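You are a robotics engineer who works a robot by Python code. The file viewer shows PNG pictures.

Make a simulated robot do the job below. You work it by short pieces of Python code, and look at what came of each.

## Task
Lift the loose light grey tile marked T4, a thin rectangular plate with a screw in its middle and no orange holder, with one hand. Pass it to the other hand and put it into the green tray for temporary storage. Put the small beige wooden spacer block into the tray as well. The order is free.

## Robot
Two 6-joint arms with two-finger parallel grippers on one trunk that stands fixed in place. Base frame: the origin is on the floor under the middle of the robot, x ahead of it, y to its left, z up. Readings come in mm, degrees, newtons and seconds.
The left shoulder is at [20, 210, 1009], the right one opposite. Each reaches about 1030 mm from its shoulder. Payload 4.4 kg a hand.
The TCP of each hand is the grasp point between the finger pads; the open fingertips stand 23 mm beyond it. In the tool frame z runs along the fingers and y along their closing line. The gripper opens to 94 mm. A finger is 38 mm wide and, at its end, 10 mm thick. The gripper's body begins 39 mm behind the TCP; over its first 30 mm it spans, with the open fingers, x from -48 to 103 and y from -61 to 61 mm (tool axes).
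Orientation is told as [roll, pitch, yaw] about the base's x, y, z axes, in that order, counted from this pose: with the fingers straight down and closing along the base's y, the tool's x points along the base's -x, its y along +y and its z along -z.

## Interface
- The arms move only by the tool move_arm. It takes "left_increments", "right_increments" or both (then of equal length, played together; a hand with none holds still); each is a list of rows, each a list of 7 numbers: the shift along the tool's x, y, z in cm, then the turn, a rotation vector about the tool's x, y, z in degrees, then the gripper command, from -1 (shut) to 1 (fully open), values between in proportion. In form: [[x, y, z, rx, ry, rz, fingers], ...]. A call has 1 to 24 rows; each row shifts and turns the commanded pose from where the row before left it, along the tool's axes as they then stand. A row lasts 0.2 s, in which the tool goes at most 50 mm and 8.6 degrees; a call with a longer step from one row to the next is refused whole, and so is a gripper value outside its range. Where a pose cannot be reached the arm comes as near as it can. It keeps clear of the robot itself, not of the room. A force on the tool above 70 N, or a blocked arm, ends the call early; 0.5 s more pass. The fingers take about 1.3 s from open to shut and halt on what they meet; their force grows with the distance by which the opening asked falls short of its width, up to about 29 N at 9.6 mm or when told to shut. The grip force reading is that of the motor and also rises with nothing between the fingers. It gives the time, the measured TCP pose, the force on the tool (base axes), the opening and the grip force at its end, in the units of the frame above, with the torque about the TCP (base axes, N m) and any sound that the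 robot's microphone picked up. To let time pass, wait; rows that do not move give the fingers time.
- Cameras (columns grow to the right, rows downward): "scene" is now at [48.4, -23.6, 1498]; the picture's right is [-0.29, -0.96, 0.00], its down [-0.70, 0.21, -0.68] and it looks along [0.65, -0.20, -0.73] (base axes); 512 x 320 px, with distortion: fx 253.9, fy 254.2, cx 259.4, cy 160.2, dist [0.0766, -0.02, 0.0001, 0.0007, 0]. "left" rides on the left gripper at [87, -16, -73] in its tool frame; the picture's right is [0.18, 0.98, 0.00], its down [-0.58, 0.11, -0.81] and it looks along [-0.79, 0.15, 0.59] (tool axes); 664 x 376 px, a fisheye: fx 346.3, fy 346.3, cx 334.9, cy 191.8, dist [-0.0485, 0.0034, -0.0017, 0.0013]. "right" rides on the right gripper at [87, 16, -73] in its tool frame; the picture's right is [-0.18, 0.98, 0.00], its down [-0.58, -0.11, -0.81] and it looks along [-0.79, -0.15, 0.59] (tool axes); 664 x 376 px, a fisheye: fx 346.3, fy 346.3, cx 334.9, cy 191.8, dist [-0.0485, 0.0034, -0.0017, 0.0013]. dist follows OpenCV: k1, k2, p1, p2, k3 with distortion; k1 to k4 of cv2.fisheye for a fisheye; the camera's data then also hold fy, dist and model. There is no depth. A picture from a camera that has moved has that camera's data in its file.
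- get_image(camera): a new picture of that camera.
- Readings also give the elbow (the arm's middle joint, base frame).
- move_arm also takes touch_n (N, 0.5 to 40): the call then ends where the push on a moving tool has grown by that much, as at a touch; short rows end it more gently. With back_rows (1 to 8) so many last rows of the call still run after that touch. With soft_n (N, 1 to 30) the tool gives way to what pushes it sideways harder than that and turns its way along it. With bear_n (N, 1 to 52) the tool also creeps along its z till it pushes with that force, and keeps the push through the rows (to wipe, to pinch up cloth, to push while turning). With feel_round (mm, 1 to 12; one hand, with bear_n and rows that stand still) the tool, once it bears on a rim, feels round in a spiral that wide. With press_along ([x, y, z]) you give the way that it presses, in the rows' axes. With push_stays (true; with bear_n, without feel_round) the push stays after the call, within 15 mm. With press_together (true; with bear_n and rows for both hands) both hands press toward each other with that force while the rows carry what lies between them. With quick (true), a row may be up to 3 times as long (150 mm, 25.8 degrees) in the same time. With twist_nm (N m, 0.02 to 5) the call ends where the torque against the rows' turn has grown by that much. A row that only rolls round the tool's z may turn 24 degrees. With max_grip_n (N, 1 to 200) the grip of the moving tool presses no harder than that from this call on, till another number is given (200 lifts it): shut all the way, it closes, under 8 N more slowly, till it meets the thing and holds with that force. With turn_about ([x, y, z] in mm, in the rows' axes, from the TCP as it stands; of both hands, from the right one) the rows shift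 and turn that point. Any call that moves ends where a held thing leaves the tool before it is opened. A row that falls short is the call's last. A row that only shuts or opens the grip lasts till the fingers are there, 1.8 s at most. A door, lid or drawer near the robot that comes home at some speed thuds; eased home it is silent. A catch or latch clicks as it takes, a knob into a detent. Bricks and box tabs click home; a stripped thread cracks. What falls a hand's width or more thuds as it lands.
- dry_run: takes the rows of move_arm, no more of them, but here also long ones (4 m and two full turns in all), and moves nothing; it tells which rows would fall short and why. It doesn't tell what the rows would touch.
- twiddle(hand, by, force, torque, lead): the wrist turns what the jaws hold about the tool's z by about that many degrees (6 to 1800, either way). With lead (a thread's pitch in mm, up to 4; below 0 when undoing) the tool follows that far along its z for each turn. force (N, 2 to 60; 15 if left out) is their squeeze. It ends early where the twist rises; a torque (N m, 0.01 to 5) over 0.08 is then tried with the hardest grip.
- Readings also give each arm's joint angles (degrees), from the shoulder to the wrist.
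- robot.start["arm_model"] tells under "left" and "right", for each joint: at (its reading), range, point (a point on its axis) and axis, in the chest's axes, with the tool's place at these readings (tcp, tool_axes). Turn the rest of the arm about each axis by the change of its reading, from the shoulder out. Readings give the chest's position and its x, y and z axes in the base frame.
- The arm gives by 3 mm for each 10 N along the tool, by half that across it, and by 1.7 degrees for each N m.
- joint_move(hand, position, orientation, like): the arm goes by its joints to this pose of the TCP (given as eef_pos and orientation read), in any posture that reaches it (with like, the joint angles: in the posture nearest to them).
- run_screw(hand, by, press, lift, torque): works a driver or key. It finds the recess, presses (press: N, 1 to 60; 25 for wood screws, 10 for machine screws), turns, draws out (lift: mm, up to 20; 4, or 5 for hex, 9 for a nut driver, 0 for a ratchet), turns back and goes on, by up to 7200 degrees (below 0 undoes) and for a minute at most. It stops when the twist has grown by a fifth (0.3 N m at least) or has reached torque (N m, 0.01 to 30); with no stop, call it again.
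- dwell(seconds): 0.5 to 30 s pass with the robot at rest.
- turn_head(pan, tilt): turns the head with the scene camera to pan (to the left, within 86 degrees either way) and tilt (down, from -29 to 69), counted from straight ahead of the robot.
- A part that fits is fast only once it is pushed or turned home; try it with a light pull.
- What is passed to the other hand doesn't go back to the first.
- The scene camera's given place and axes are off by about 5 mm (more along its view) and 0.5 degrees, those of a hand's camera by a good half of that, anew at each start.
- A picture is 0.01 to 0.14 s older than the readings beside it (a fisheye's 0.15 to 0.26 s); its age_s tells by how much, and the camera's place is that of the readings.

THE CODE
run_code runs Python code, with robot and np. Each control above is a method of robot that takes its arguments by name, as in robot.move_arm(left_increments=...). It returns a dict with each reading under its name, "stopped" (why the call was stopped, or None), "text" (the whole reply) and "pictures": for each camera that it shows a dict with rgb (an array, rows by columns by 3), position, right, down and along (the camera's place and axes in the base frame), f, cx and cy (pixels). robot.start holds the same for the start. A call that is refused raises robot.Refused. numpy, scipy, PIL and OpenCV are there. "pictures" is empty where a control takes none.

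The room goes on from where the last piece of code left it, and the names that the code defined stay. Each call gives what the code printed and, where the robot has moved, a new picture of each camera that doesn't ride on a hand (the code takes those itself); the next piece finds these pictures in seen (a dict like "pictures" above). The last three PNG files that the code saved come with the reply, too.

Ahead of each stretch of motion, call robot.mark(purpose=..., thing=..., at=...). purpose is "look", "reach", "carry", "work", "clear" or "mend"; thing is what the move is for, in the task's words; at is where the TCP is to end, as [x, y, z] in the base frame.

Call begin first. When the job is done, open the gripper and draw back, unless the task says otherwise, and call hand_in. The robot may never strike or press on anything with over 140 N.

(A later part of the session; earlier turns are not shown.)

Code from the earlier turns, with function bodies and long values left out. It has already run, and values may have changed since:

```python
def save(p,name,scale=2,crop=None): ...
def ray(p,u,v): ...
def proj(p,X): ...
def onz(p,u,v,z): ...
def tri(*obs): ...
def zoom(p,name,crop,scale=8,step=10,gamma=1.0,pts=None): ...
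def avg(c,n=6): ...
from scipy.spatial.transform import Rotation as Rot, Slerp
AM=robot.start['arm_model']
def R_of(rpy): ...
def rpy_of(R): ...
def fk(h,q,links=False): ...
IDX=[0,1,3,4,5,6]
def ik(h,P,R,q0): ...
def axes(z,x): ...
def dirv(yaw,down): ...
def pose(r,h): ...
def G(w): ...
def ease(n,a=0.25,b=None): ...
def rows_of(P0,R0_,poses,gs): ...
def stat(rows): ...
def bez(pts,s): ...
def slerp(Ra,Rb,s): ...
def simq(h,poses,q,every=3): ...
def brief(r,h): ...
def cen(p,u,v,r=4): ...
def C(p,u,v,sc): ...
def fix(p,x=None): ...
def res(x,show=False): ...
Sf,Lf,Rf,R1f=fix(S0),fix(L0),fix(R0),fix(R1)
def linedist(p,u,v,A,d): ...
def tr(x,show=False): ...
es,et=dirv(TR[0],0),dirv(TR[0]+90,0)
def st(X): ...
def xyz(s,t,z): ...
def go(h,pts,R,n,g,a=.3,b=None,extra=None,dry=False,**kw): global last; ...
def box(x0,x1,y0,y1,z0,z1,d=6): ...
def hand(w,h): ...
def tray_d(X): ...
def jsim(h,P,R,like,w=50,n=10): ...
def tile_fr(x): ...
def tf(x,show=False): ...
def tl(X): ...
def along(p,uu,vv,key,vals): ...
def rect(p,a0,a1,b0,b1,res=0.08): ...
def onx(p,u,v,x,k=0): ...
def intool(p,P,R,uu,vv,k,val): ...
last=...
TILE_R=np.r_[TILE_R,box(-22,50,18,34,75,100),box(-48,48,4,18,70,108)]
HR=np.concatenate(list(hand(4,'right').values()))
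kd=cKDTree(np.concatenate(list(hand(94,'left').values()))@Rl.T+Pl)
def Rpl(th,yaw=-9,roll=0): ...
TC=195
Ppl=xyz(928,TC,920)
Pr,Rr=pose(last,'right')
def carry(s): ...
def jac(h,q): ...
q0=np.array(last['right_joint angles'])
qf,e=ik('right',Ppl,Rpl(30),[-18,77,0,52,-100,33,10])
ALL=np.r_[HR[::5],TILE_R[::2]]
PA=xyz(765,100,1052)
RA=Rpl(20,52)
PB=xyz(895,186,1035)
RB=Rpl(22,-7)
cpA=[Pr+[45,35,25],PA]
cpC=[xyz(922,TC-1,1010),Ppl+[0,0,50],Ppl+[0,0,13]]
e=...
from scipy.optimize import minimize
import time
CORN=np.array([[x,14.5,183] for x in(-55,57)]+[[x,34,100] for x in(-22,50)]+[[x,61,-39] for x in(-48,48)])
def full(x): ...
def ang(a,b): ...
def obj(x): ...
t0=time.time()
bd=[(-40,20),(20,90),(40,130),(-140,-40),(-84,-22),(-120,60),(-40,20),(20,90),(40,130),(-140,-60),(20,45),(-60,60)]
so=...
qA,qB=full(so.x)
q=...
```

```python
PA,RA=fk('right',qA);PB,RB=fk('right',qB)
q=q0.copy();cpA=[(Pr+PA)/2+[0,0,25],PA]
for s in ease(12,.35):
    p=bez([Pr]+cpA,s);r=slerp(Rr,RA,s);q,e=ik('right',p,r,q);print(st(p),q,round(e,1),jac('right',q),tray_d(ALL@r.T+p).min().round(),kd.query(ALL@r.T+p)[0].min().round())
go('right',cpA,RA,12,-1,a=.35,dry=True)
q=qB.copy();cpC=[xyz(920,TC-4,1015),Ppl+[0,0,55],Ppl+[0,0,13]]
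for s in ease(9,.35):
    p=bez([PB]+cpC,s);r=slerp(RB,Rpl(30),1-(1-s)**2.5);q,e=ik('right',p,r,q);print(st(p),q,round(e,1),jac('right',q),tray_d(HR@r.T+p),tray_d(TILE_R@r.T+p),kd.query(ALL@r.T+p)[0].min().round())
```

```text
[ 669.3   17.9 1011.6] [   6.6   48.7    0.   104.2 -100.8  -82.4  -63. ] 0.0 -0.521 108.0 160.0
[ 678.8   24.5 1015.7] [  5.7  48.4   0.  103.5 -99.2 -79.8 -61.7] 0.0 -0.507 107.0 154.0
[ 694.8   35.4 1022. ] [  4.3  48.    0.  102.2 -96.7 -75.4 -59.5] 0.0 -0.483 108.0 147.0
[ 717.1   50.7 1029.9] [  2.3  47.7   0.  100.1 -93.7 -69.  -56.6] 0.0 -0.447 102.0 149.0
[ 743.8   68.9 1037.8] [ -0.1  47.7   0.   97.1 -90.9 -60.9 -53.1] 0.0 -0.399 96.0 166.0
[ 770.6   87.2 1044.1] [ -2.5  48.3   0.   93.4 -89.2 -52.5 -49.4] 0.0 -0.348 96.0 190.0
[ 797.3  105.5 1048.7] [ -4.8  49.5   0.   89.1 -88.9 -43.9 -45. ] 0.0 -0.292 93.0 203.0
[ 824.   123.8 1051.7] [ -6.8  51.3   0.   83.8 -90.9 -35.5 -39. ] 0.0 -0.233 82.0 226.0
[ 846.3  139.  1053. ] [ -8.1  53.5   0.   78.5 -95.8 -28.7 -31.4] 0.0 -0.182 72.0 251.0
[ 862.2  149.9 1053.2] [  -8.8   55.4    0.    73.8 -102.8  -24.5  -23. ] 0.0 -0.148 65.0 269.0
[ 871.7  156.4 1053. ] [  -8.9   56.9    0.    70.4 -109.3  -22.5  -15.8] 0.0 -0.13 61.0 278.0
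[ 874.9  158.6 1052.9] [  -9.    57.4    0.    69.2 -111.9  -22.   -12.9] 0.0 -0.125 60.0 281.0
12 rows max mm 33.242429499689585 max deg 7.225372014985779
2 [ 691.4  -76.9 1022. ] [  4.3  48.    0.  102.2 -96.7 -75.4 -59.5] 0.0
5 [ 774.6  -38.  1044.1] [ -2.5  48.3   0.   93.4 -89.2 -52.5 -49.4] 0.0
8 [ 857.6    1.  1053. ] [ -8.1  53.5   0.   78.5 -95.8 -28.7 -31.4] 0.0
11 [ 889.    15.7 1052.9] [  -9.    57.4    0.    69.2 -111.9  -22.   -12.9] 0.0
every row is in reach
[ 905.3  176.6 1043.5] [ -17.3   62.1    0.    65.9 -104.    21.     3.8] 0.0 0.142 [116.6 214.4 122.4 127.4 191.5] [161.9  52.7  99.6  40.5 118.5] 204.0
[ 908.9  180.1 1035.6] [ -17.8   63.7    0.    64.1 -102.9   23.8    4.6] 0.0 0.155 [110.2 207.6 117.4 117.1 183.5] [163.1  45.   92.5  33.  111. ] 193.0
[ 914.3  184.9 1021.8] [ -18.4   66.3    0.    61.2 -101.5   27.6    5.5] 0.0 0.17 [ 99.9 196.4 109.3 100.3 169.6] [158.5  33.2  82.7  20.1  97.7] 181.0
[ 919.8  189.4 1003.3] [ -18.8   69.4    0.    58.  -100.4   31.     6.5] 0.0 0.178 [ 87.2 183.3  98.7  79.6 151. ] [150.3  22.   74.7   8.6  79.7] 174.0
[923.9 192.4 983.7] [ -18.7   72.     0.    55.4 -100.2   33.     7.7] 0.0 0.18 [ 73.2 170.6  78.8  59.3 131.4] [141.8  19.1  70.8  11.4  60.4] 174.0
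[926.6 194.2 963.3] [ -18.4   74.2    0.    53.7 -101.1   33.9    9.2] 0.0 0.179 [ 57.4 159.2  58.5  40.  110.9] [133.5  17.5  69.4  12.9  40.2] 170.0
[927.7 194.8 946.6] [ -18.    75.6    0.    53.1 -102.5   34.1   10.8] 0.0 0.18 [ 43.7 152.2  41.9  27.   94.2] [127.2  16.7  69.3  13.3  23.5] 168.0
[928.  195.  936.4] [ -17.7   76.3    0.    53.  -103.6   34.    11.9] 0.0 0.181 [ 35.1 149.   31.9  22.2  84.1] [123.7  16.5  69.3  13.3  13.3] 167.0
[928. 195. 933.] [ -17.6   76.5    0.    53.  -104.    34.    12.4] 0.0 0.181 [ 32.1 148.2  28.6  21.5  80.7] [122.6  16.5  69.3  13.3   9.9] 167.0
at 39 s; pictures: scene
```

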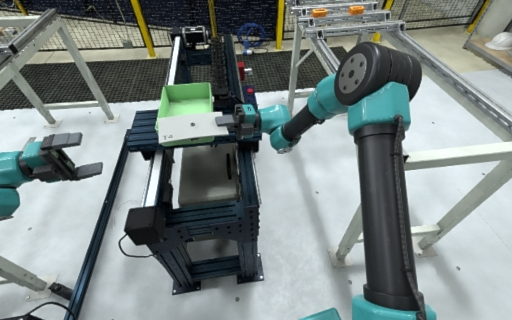

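```python
robot.mark(purpose="carry",thing="light grey tile T4",at=[float(x) for x in Ppl])
go('right',[cpA[0],PA+[0,0,4]],RA,12,-1,a=.35,b=.25)
PB=xyz(908,186,1047);RB=Rpl(29,-6)
qa=np.array(last['right_joint angles']);qB,e=ik('right',PB,RB,qB)
cl=[tray_d(ALL@r.T+p).min().round() for p,r in (fk('right',qa+(qB-qa)*s) for s in np.linspace(0,1,11))];print(qB,e,cl)
if last['stopped'] is None and min(cl)>30 and last['right_width']>2:
    last=robot.joint_move(hand='right',position=[float(x) for x in PB],orientation=[float(x) for x in rpy_of(RB)],like=[float(x) for x in qB]);brief(last,'right')
R9=avg('right',6);R9['cam']=2;R9f=fix(R9)
rimp=[xyz(s,t,897) for s in np.linspace(800,1100,16) for t in (66,267)]+[xyz(s,t,897) for s in (800,1100) for t in np.linspace(66,267,11)]
zoom(R9f,'a.png',(0,0,664,376),2,50,pts=[x for x in rimp if (x-R9f['position'])@R9f['along']>0])
S4=avg('scene',6);S4['cam']=0;S4f=fix(S4);zoom(S4f,'b.png',(120,40,260,160),7,10,pts=rimp)
```

```text
12 rows max mm 30.99875728658614 max deg 6.709275487423623
t 41.9 stopped None right [888.5, 15.5, 1059.1] [-61.9, -1.0, 136.5] F [-0.7, -0.1, -1.1] M [-0.1, 0.1, -0.01] w 3.8 gf 29.1 q [-9.1, 56.9, 0.0, 69.4, -112.5, -21.7, -12.0]
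   right joints allow a turn about the tool's z of: [180.0, -160.0]
[-20.2  65.4   0.   60.9 -99.6  33.    6.6] 1.3879572573364087e-12 [np.float64(65.0), np.float64(62.0), np.float64(59.0), np.float64(57.0), np.float64(55.0), np.float64(54.0), np.float64(53.0), np.float64(52.0), np.float64(52.0), np.float64(52.0), np.float64(54.0)]
t 44.0 stopped None right [925.1, 38.8, 1046.9] [-60.7, 0.0, 83.8] F [-0.6, -0.2, -1.9] M [0.01, 0.11, 0.01] w 3.8 gf 29.1 q [-20.4, 65.4, 0.0, 60.9, -98.9, 33.2, 6.2]
at 44 s; pictures: scene, a.png, b.png
```

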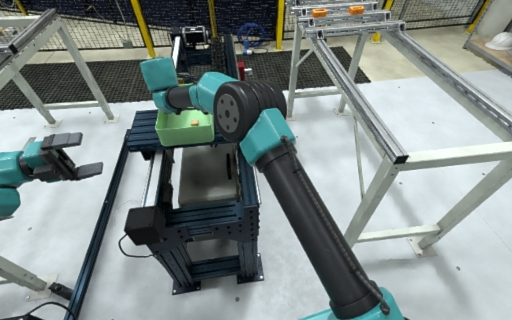

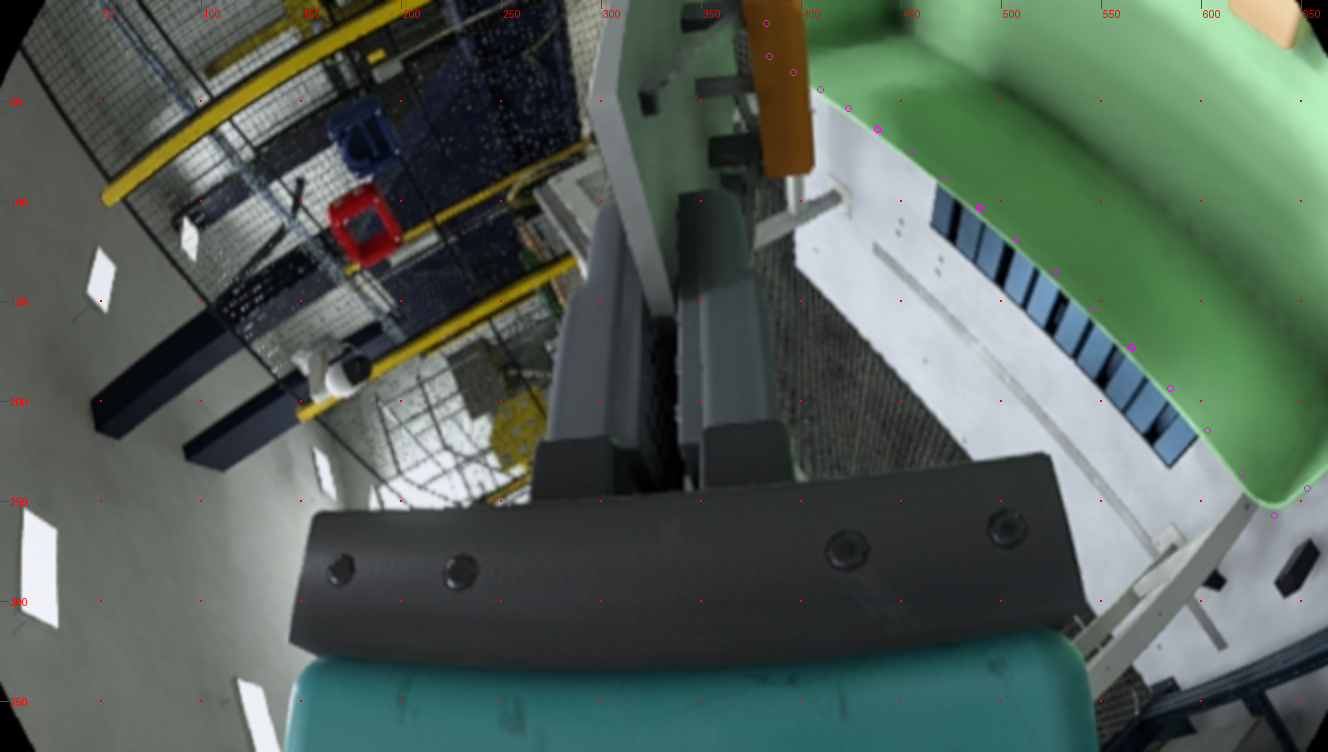

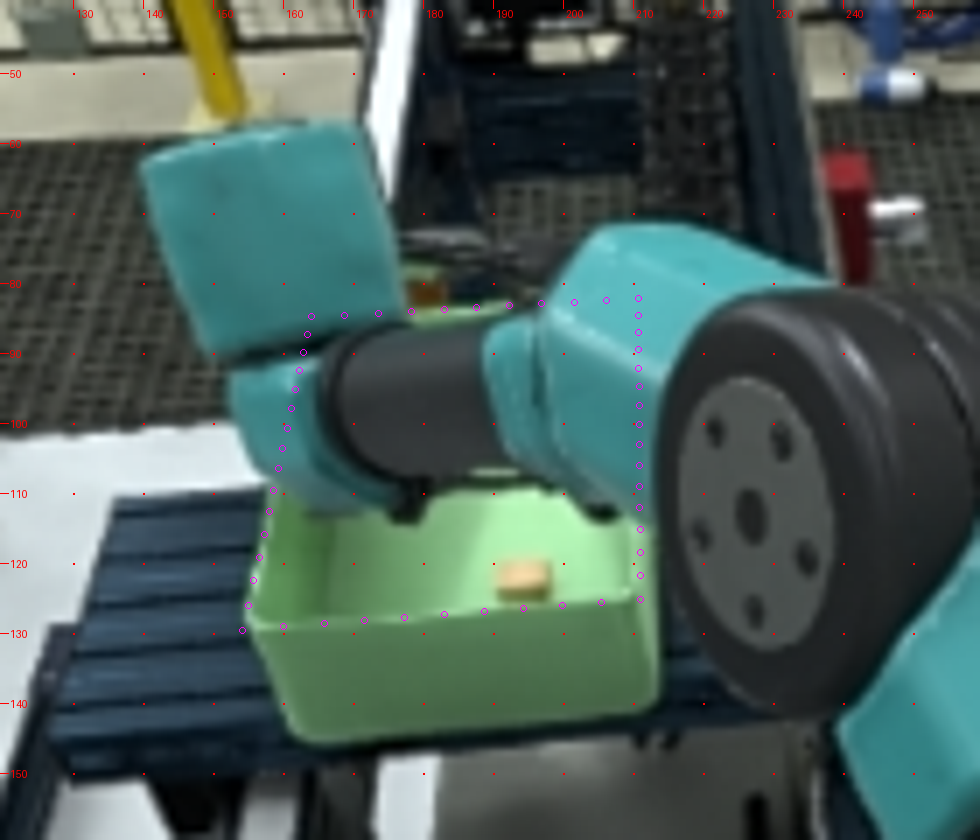

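```python
print('floor far-left corner',st(onz(R9f,455,17,817)),st(onz(R9f,462,5,817)),'floor left edge',st(onz(R9f,500,41,817)),st(onz(R9f,575,100,817)))
print('block',[st(onz(R9f,*uv,846)) for uv in [(613,4),(643,24)]])
def wrist_pts(q):
    m=AM['right'];R=np.eye(3)
    for i in range(5):
        a=np.array(m['axis'][i])
        if np.linalg.norm(a)>.5: R=R@Rot.from_rotvec(a/np.linalg.norm(a)*np.radians(q[i]-m['at'][i])).as_matrix()
    p,r,pts=fk('right',q,True);a6=R@np.array(m['axis'][5]);a5=R@np.array(m['axis'][4]);b=np.cross(a5,a6)
    th=np.linspace(0,2*np.pi,16,endpoint=False)
    cap=[pts[5]+a6*d+48*(np.cos(t)*a5+np.sin(t)*b) for t in th for d in (50,105)]
    arm=[pts[4]+a5*l+42*(np.cos(t)*a6+np.sin(t)*b) for t in th for l in np.linspace(0,230,8)]
    return np.array(cap),np.array(arm)
cap,arm=wrist_pts(last['right_joint angles']);zoom(S4f,'b.png',(120,40,260,160),7,10,pts=cap)
for P,th in ((Ppl,30),(Ppl-es*22-[0,0,3],31)):
    q,e=ik('right',P,Rpl(th),qf);cap,arm=wrist_pts(q);print(tray_d(cap),tray_d(arm),cap[:,2].min())
zoom(R9f,'a.png',(380,0,520,80),8,10)
```

```text
floor far-left corner [1079.5  268.8  817. ] [1070.1  249.4  817. ] floor left edge [1015.8  265.5  817. ] [921.6 269.4 817. ]
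block [array([907.7, 159.6, 846. ]), array([884. , 159.1, 846. ])]
[ 34.2 309.2  80.   71.6  84.1] [ 74.6 348.9  96.6 136.1 133.8] 894.7915372456928
[ 53.9 329.5  87.6  84.7  96.8] [ 91.9 366.7 106.7 153.  148.4] 895.2984617963468
at 44 s; pictures: b.png, a.png
```

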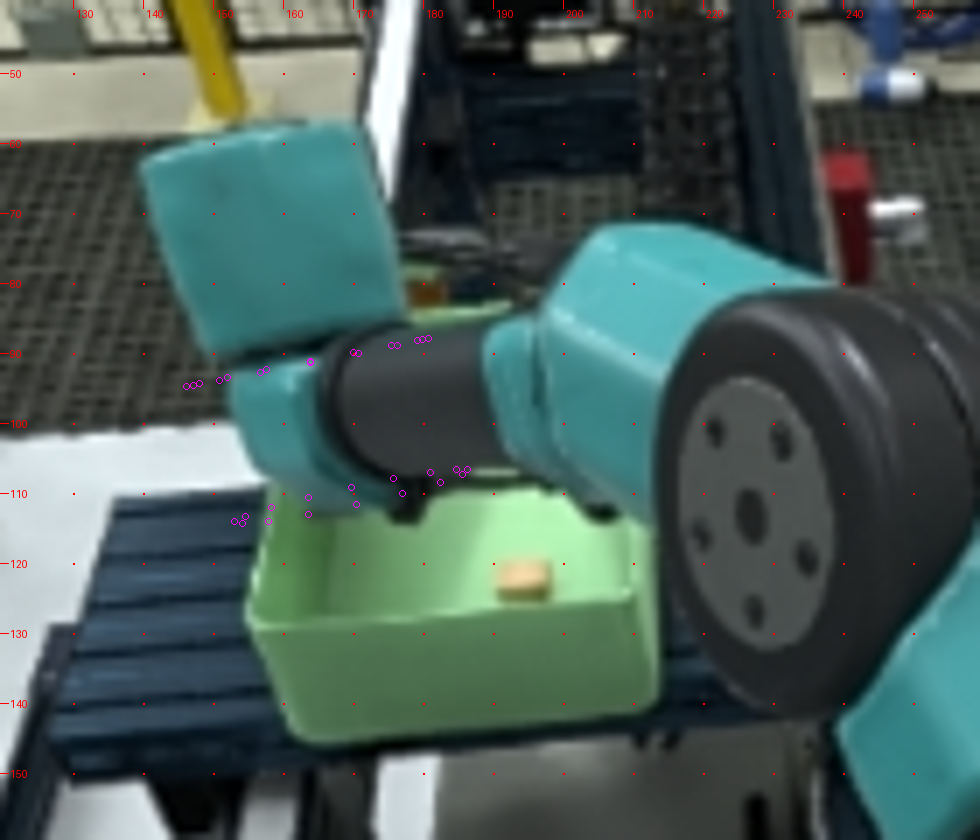

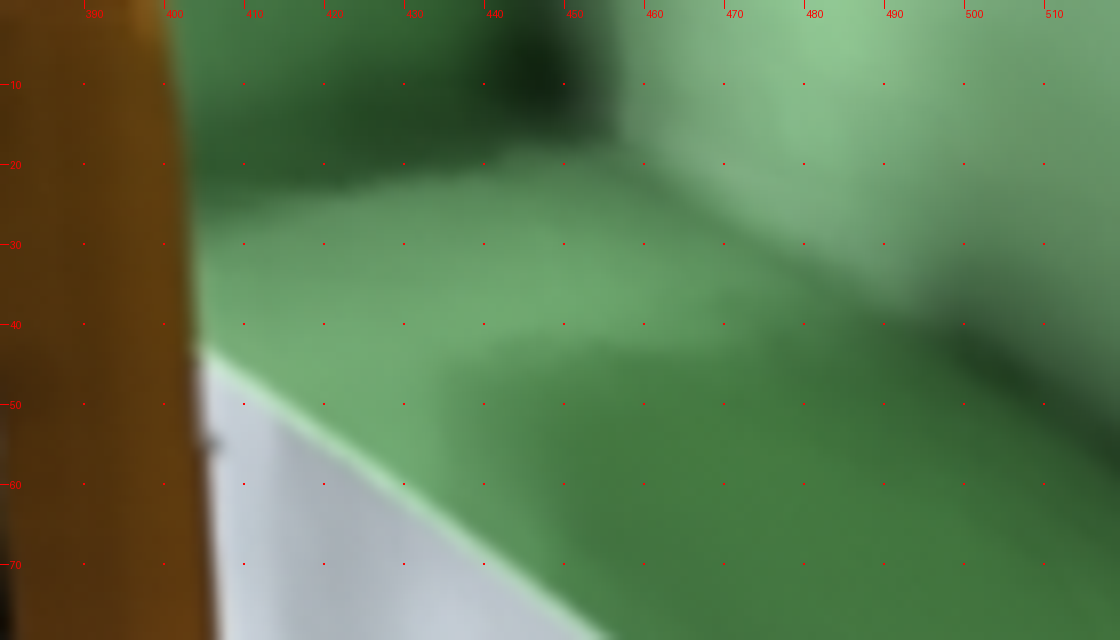

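```python
def ont(p,uu,vv,t):
    o,d=ray(p,uu,vv);return st(o+d*(t-o@et)/(d@et))
for t in (258,264): print([ont(R9f,*uv,t) for uv in [(406,26),(424,23),(445,18.5),(456,18)]])
for z in (817,822): print([st(onz(R9f,*uv,z)) for uv in [(455,2),(456,12),(449,3)]])
print('rim',[st(onz(R9f,*uv,897)) for uv in [(405,44.5),(430,62),(453,79)]])
for z in (895,897,900): print('far rim',[st(onz(Sf,*uv,z)) for uv in [(167,85),(185,83.4),(205,81.8)]],st(onz(Rf,470,227.5,z)))
zoom(Sf,'a.png',(155,75,220,112),16,5,pts=[xyz(1100,t,897) for t in(80,160,250)]+[xyz(1095,t,817) for t in(80,160,250)]+[xyz(1080,t,817) for t in(80,160,250)])
zoom(Rf,'b.png',(450,195,490,235),16,5,pts=[xyz(s,t,897) for s in (1080,1090,1100) for t in(66,76,86)])
```

```text
[array([1077.3,  258. ,  887. ]), array([1072. ,  258. ,  868.6]), array([1067.9,  258. ,  843.9]), array([1062.9,  258. ,  833. ])]
[array([1085.8,  264. ,  880.5]), array([1080.3,  264. ,  861.4]), array([1076. ,  264. ,  835.8]), array([1070.8,  264. ,  824.6])]
[array([1080.4,  250.1,  817. ]), array([1078.3,  261.8,  817. ]), array([1089.3,  255.1,  817. ])]
[array([1075.6,  246.9,  822. ]), array([1073.6,  258.4,  822. ]), array([1084.4,  251.9,  822. ])]
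rim [array([1067.,  271.,  897.]), array([1031. ,  271.1,  897. ]), array([1001.3,  271.2,  897. ])]
far rim [array([1100.5,  254.7,  895. ]), array([1105.4,  178.4,  895. ]), array([1109. ,   91.3,  895. ])] [1106.6   88.5  895. ]
far rim [array([1097. ,  253.8,  897. ]), array([1101.9,  177.7,  897. ]), array([1105.5,   90.9,  897. ])] [1103.    86.9  897. ]
far rim [array([1091.8,  252.5,  900. ]), array([1096.7,  176.8,  900. ]), array([1100.3,   90.4,  900. ])] [1097.8   84.6  900. ]
at 44 s; pictures: a.png, b.png
```

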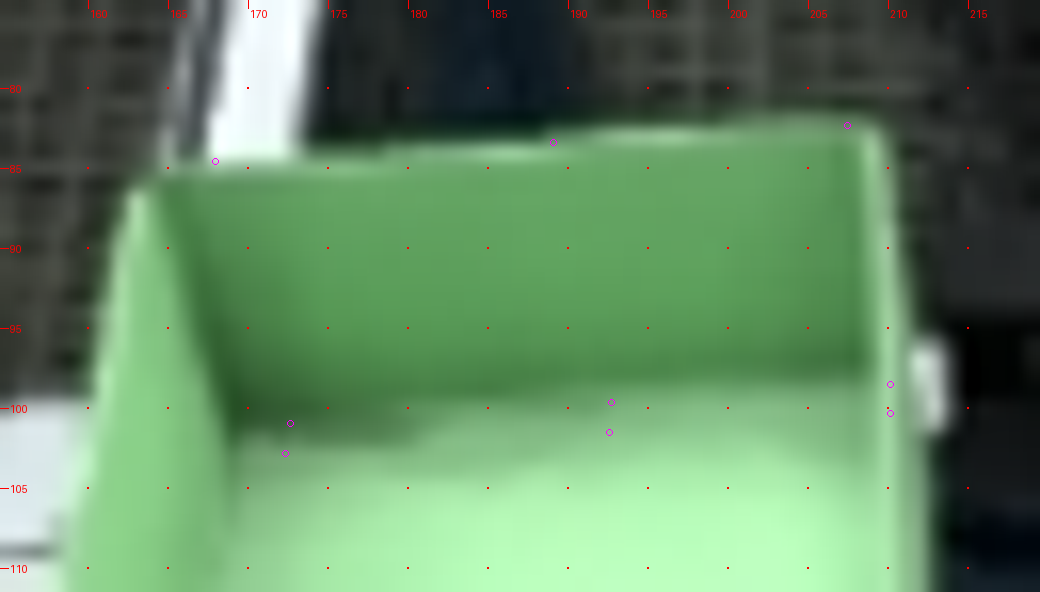

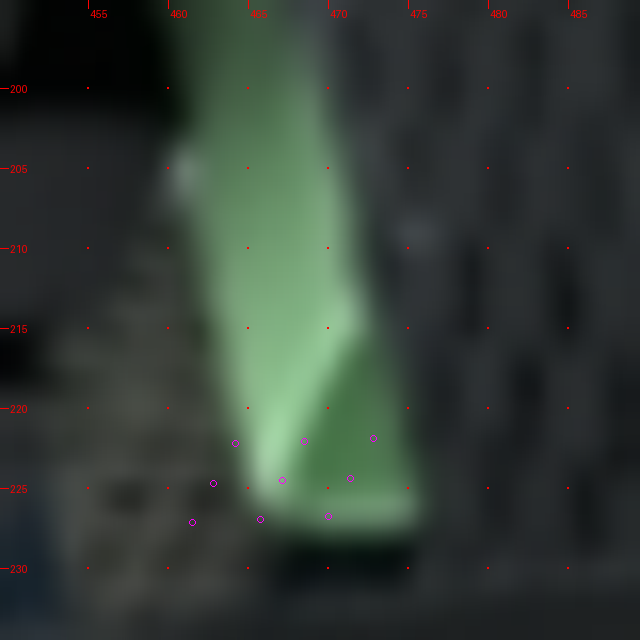

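```python
TIP=np.array([0,14.5,183]);TC=194
P0,Ra=pose(last,'right');T0=P0+Ra@TIP;T1=xyz(1073,TC,829);Re=Rpl(33)
poses=[];q=np.array(last['right_joint angles'])
for s in ease(9,.3,.45):
    r=slerp(Ra,Re,s);p=T0+(T1-T0)*s-r@TIP;poses.append((p,r));q,e=ik('right',p,r,q)
    print(st(p),q,tray_d(HR@r.T+p).min().round(),tray_d(TILE_R@r.T+p),tray_d(wrist_pts(q)[0]).min().round())
rows=rows_of(P0,Ra,poses,-1);stat(rows);txt=robot.dry_run(right_increments=rows)['text'];print(txt)
if 'every row' in txt:
    robot.mark(purpose="carry",thing="light grey tile T4",at=[float(x) for x in xyz(1073,TC,816)-Re@TIP])
    last=robot.move_arm(right_increments=rows);brief(last,'right')
    if last['stopped'] is None and np.linalg.norm(last['right_moment'])<.25:
        go('right',[xyz(1073,TC,808)-Re@TIP],Re,8,-1,a=.01,touch_n=1.8)
P,R=pose(last,'right');print('tip',st(P+R@TIP),st(P))
R10=avg('right',4);R10['cam']=2;R10f=fix(R10);save(R10,'a.png',2)
```

```text
[ 907.5  187.4 1043.4] [-20.3  65.7   0.   60.7 -98.8  33.3   6.2] 117.0 [170.7  56.4  82.1  46.  121.9] 131.0
[ 909.5  188.1 1032.9] [-20.1  66.7   0.   60.1 -98.8  33.4   6.4] 107.0 [167.5  47.3  76.5  35.3 110.4] 122.0
[ 912.7  189.1 1015.8] [-19.7  68.2   0.   59.  -98.6  33.5   6.5] 91.0 [156.4  35.1  70.4  19.7  91.7] 107.0
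[916.4 190.1 996.9] [-19.4  70.    0.   57.6 -98.2  33.6   6.5] 73.0 [145.4  28.6  68.5  14.2  71.1] 91.0
[920.1 191.2 978.1] [-19.   72.    0.   55.9 -97.5  33.7   6.2] 56.0 [136.2  26.5  67.7  14.5  50.6] 75.0
[923.3 192.1 961.8] [-18.7  73.7   0.   54.2 -96.8  33.8   5.7] 42.0 [130.   24.8  67.5  14.7  32.8] 62.0
[925.6 192.8 950.1] [-18.6  75.    0.   52.9 -96.1  33.9   5.2] 33.0 [126.8  23.6  67.5  14.9  20.1] 53.0
[927.  193.2 943.2] [-18.4  75.8   0.   52.  -95.6  33.9   4.8] 28.0 [125.4  22.8  67.6  15.   12.5] 48.0
[927.4 193.3 940.8] [-18.4  76.1   0.   51.7 -95.5  33.9   4.7] 27.0 [125.   22.6  67.6  15.   10. ] 47.0
9 rows max mm 19.240709177675477 max deg 0.8248417132923662
every row is in reach
t 46.1 stopped None right [948.2, 40.4, 941.3] [-57.5, 0.1, 81.1] F [0.8, 0.0, -2.1] M [-0.01, 0.15, 0.0] w 3.8 gf 29.2 q [-18.3, 76.3, 0.0, 51.3, -96.1, 33.8, 5.1]
   right joints allow a turn about the tool's z of: [160.0, -170.0]
8 rows max mm 2.7233992979950195 max deg 0.06561844185309147
t 47.7 stopped stopped in row 5 (right hand): the force on the tool changed by as much as was asked; the commanded pose now lies on the row's line, as far along as the tool got right [947.5, 41.2, 931.2] [-57.5, 0.0, 81.1] F [0.8, 0.9, -1.5] M [0.01, -0.01, -0.01] w 3.8 gf 29.0 q [-18.0, 76.8, 0.0, 51.7, -97.5, 33.7, 6.6]
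   right joints allow a turn about the tool's z of: [160.0, -180.0]
   stopped in row 5 (right hand): the force on the tool changed by as much as was asked; the commanded pose now lies on the row's line, as far along as the tool got
tip [1075.1  194.1  820.6] [928.5 193.2 931.2]
at 48 s; pictures: scene, a.png
```

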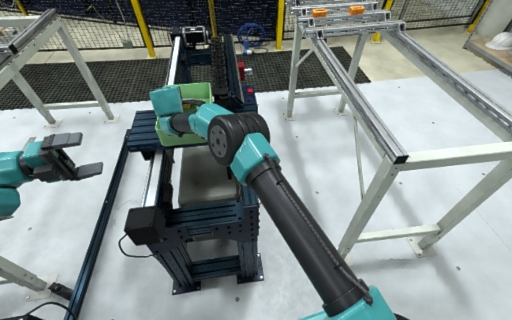

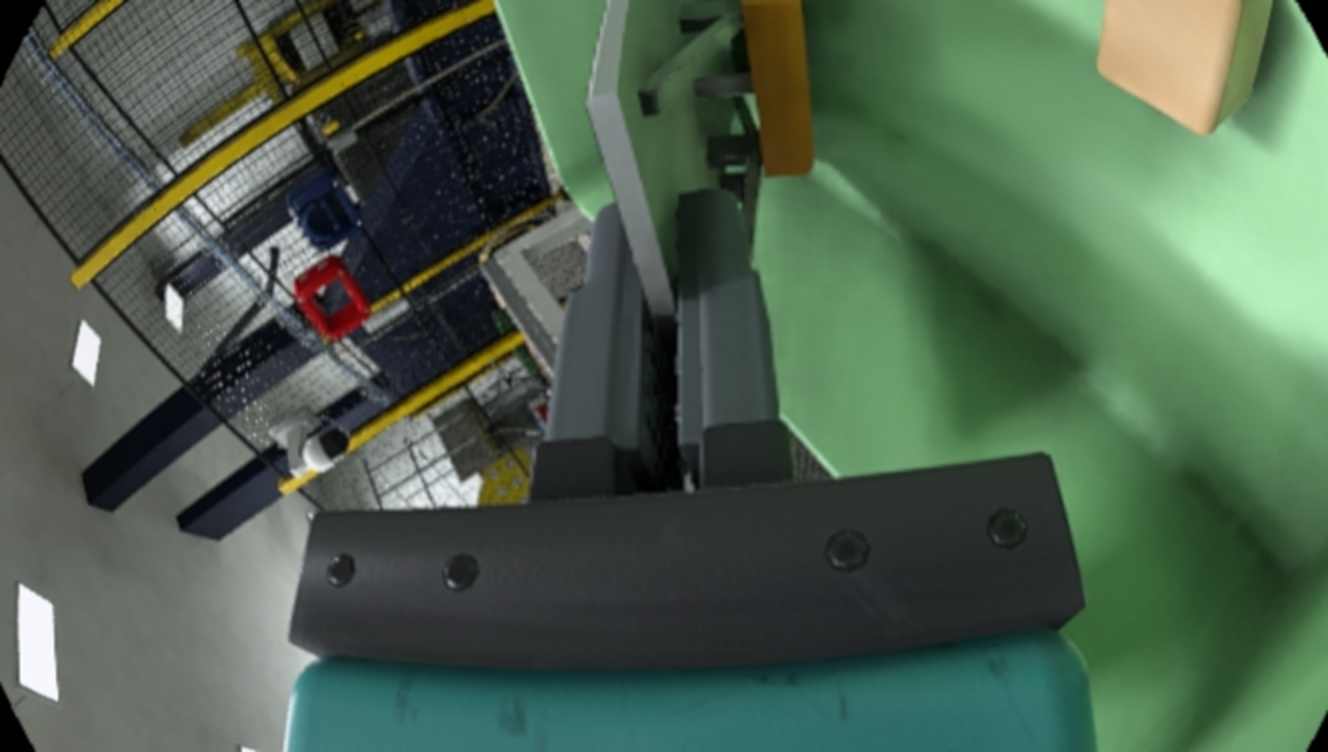

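```python
Pf=xyz(914,193.5,907.5);Rf2=Rpl(35.5)
HO=np.concatenate(list(hand(94,'right').values()));print(tray_d(HO@Rf2.T+Pf))
P0,Ra=pose(last,'right')
poses=[(bez([P0,Pf],s),slerp(Ra,Rf2,s)) for s in ease(5,.2,.4)]
rows=[[0,0,0,0,0,0,1]]+rows_of(P0,Ra,poses,1.0);stat(rows)
robot.mark(purpose="carry",thing="light grey tile T4",at=[float(x) for x in Pf])
last=robot.move_arm(right_increments=rows);brief(last,'right')
R11=avg('right',4);R11['cam']=2;R11f=fix(R11);save(R11,'a.png',2)
```

```text
[ 11.3 139.1  10.   22.8  28.7]
6 rows max mm 7.939659682822304 max deg 0.8576163594112842
t 50.2 stopped None right [934.5, 43.2, 908.8] [-54.2, -0.4, 81.0] F [0.5, 0.3, -0.4] M [0.05, 0.06, -0.01] w 94.1 gf 0.1 q [-18.0, 76.0, 0.0, 55.8, -96.6, 33.6, 8.0]
   right joints allow a turn about the tool's z of: [160.0, -180.0]
at 50 s; pictures: scene, a.png
```

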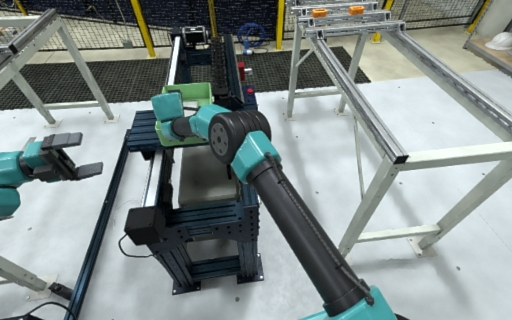

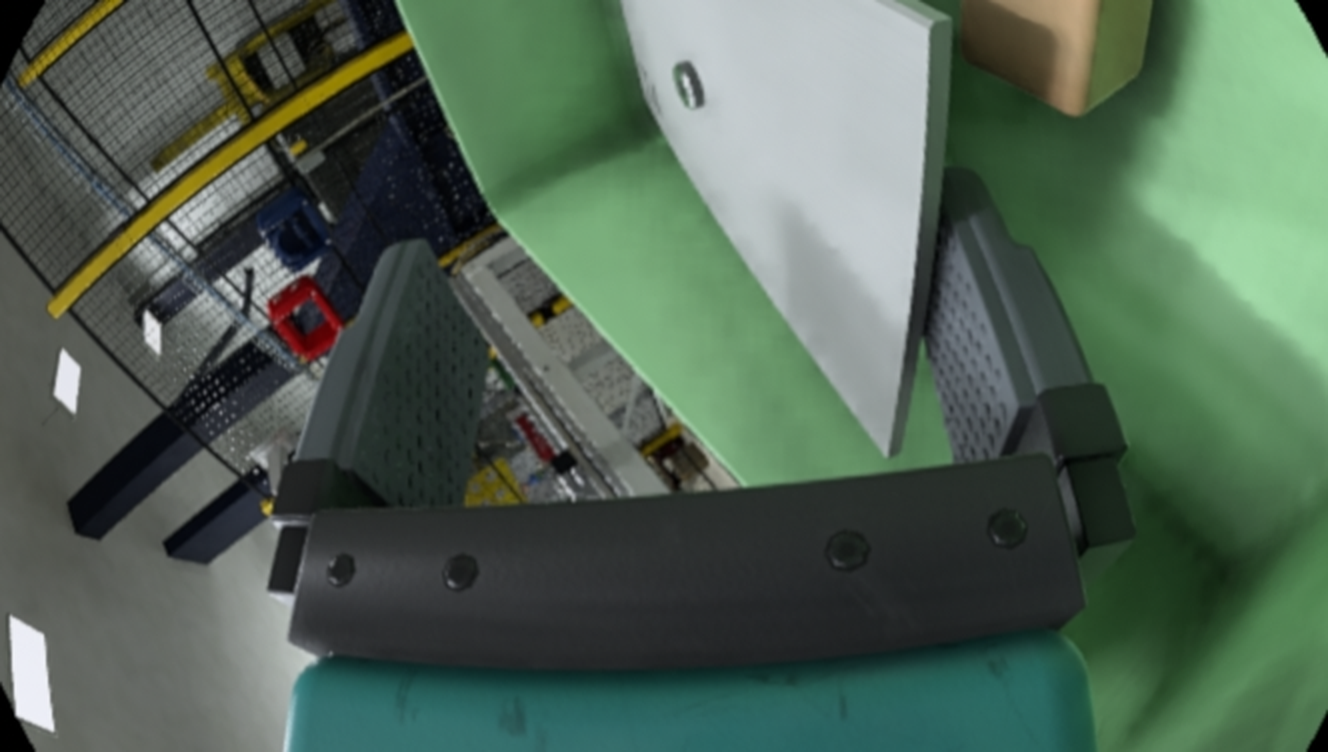

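```python
P,R=pose(last,'right')
for nm,uv,x in [('near corner bot',(475.5,8.5),56),('near corner top',(466,11),56),('far corner bot',(450.5,226.5),-55),('far corner top',(444.5,229),-55)]:
    X=intool(R11f,P,R,*uv,0,x);print(nm,X,st(P+R@X))
zoom(R11f,'a.png',(420,0,540,240),4,10,gamma=.6)
Pout=np.array([720,-150,1085.]);Rout=Rpl(48,-9)
cpo=[P-R[:,2]*70,P-R[:,2]*130+[0,0,45],Pout+[60,110,0],Pout]
q=np.array(last['right_joint angles']);poses=[]
for s in ease(15,.45,.3):
    p=bez([P]+cpo,s);r=slerp(R,Rout,s*s);q,e=ik('right',p,r,q);poses.append((p,r))
    print(st(p),q,jac('right',q),tray_d(HO@r.T+p),tray_d(wrist_pts(q)[0]).min().round(),'edge in tool',r.T@(P+R@[0,44,8]-p))
rows=rows_of(P,R,poses,1.0);stat(rows);print(robot.dry_run(right_increments=rows)['text'])
```

```text
near corner bot [56.  44.4  5.2] [893.9 137.3 869.4]
near corner top [56.  41.3  3.7] [894.4 137.2 872.8]
far corner bot [-55.   45.4   7.9] [895.  248.3 867.8]
far corner top [-55.   42.2   6.9] [896.  248.3 870.9]
[913.5 193.1 910.1] [-18.   75.8   0.   56.  -96.7  33.5   8.1] 0.179 [ 13.8 140.1  11.8  23.1  31.3] 52.0 edge in tool [-0.  44.  10.2]
[908.2 193.  914.2] [-18.1  74.7   0.   58.  -97.9  33.7   9.6] 0.187 [ 14.1 146.5  15.8  23.1  35.4] 58.0 edge in tool [-0.  44.2 17. ]
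[899.4 192.8 921.6] [-18.5  72.8   0.   61.1 -99.5  34.1  11.8] 0.199 [ 14.8 157.2  23.   23.3  42.8] 67.0 edge in tool [-0.1 45.  28.4]
[887.4 192.  932.8] [ -18.9   70.4    0.    65.  -100.9   34.7   14. ] 0.212 [ 16.9 172.5  34.2  26.   54. ] 82.0 edge in tool [-0.8 47.  44.9]
[872.5 189.7 948.5] [ -19.6   67.4    0.    69.4 -101.8   35.4   15.9] 0.226 [ 21.  192.3  50.1  36.9  69.8] 102.0 edge in tool [-2.9 50.6 66.4]
[855.1 184.1 968.8] [ -20.3   63.7    0.    74.3 -101.9   36.    17.1] 0.237 [ 27.1 216.6  72.3  58.   90.3] 128.0 edge in tool [-8.4 55.8 93. ]
[835.7 172.3 993.3] [ -21.    59.3    0.    79.7 -101.2   36.4   17.4] 0.246 [ 40.  244.9  92.3  81.4 115. ] 160.0 edge in tool [-20.   62.  124.2]
[ 816.6  153.1 1018.1] [-21.3  54.5   0.   85.1 -99.9  36.3  16.8] 0.25 [ 62.2 273.2  90.2 110.9 140.1] 192.0 edge in tool [-39.   67.  155.9]
[ 798.7  126.4 1040.7] [-21.   49.5   0.   90.3 -98.2  35.8  15.4] 0.249 [ 87.7 299.5  95.8 147.5 164.5] 223.0 edge in tool [-65.7  68.7 186.1]
[ 781.4   92.2 1059.9] [-20.1  44.5   0.   95.5 -96.3  34.9  13.3] 0.244 [112.2 323.  112.3 189.6 187.2] 252.0 edge in tool [-99.9  65.9 213.8]
[ 765.1   52.5 1074. ] [-18.5  39.5   0.  100.3 -94.1  33.5  10.5] 0.236 [133.2 342.9 133.2 234.1 206.3] 279.0 edge in tool [-139.7   57.4  237.6]
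[ 752.    16.9 1081.4] [-16.8  35.7   0.  104.1 -92.3  32.1   7.7] 0.227 [150.1 357.4 150.1 271.5 220.5] 300.0 edge in tool [-175.4   45.9  253.7]
[ 742.5  -10.  1084.3] [-15.3  33.1   0.  106.7 -90.8  31.    5.5] 0.219 [165.6 368.7 165.6 298.9 232.4] 316.0 edge in tool [-202.4   34.9  263.3]
[ 736.7  -26.6 1085. ] [-14.3  31.5   0.  108.2 -89.9  30.3   4. ] 0.214 [176.  375.9 176.  315.4 240.3] 325.0 edge in tool [-219.1   27.   268.1]
[ 734.8  -32.1 1085. ] [-13.9  31.1   0.  108.7 -89.6  30.1   3.5] 0.212 [179.6 378.3 179.6 321.  243. ] 328.0 edge in tool [-224.7   24.2  269.6]
15 rows max mm 45.20404207124045 max deg 1.9204855856139378
every row is in reach
at 50 s; pictures: scene, a.png
```

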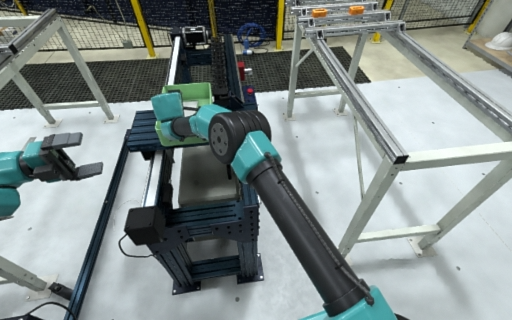

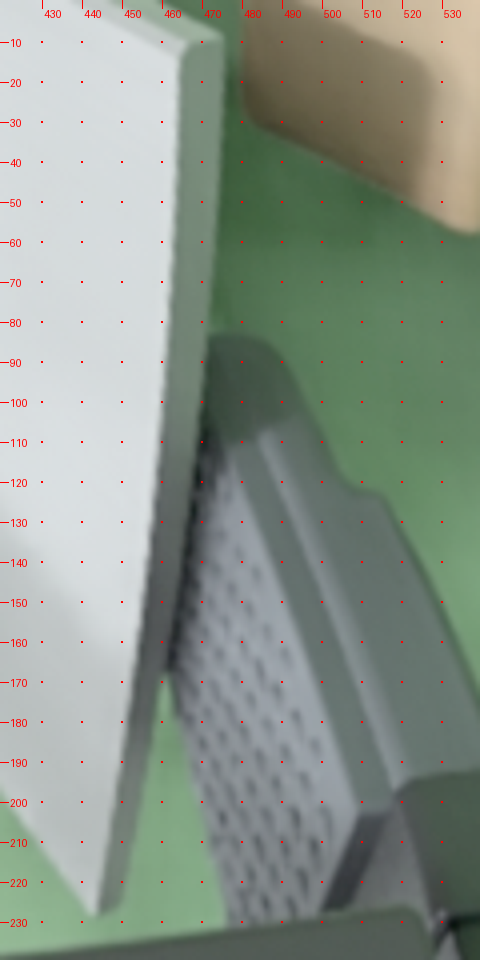

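```python
Pout=np.array([715,-185,1080.])
cpo=[P-R[:,2]*75+R[:,1]*7,P-R[:,2]*130+[0,0,55],Pout+[60,120,0],Pout]
poses=[]
for s in ease(16,.45,.3):
    p=bez([P]+cpo,s);r=slerp(R,Rout,s*s);poses.append((p,r))
print([(tray_d(HO@r.T+p).min().round(),(r.T@(P+R@[0,45,7]-p))[1:]) for p,r in poses[:7]])
rows=rows_of(P,R,poses,1.0);stat(rows)
robot.mark(purpose="clear",thing="light grey tile T4",at=[float(x) for x in Pout])
last=robot.move_arm(right_increments=rows);brief(last,'right')
S5=avg('scene',8);S5['cam']=0;S5f=fix(S5);zoom(S5f,'a.png',(115,70,275,165),8,pts=rimp)
```

```text
[(np.float64(12.0), array([44.8,  9.1])), (np.float64(13.0), array([44.5, 15.4])), (np.float64(13.0), array([44.5, 26.1])), (np.float64(15.0), array([45.6, 41.2])), (np.float64(18.0), array([48.4, 60.8])), (np.float64(23.0), array([53.2, 84.7])), (np.float64(34.0), array([ 59.4, 112.6]))]
16 rows max mm 46.01728158286255 max deg 1.792013385824386
t 53.8 stopped None right [714.6, -183.7, 1080.9] [-42.0, 0.4, 81.0] F [-0.8, 0.3, -0.5] M [-0.01, 0.02, -0.02] w 94.1 gf 0.1 q [-10.7, 29.2, 0.0, 110.7, -92.1, 28.2, 3.4]
   right joints allow a turn about the tool's z of: [170.0, -170.0]
at 54 s; pictures: scene, a.png
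```

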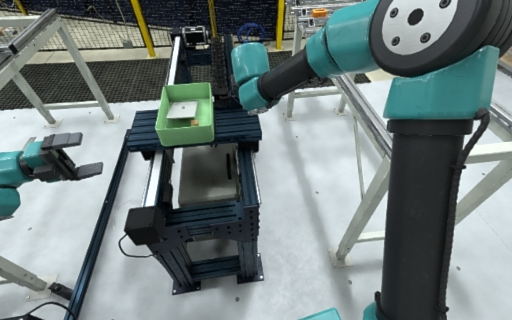

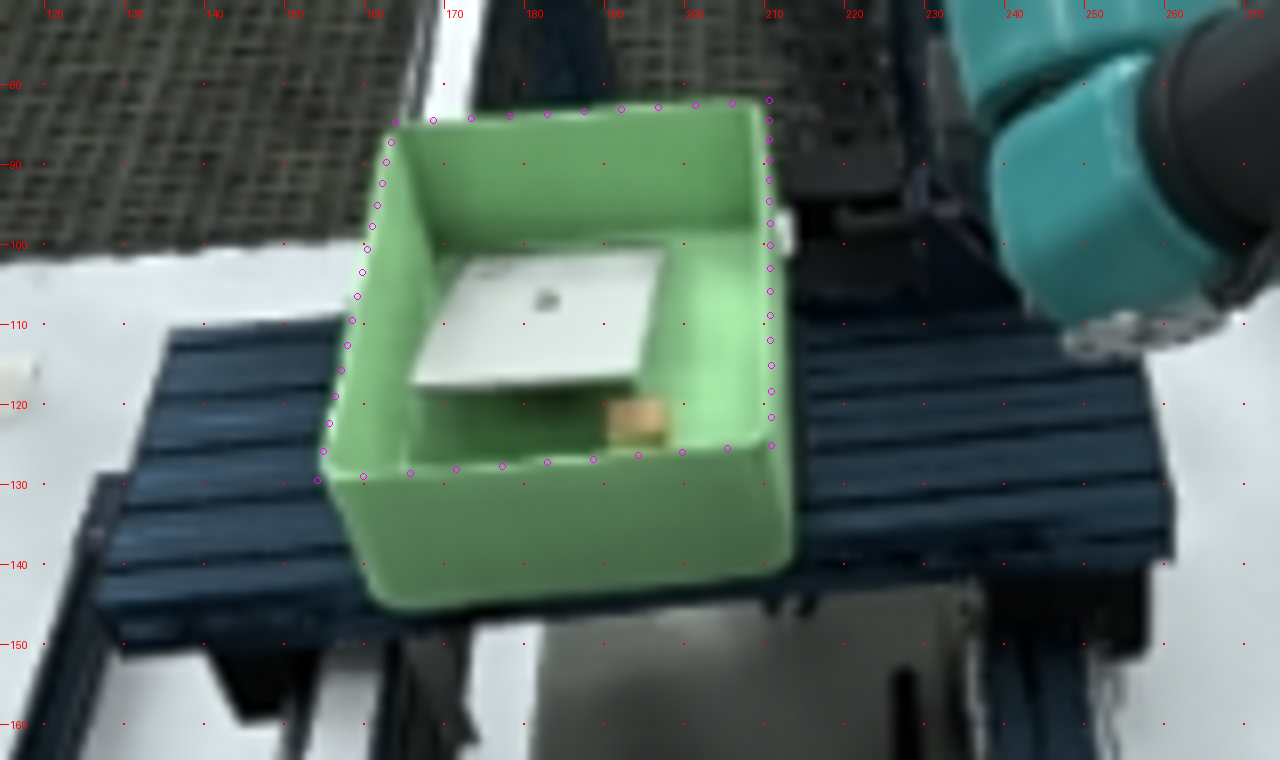

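Request:
hand_in()

```text
Handed in.
```

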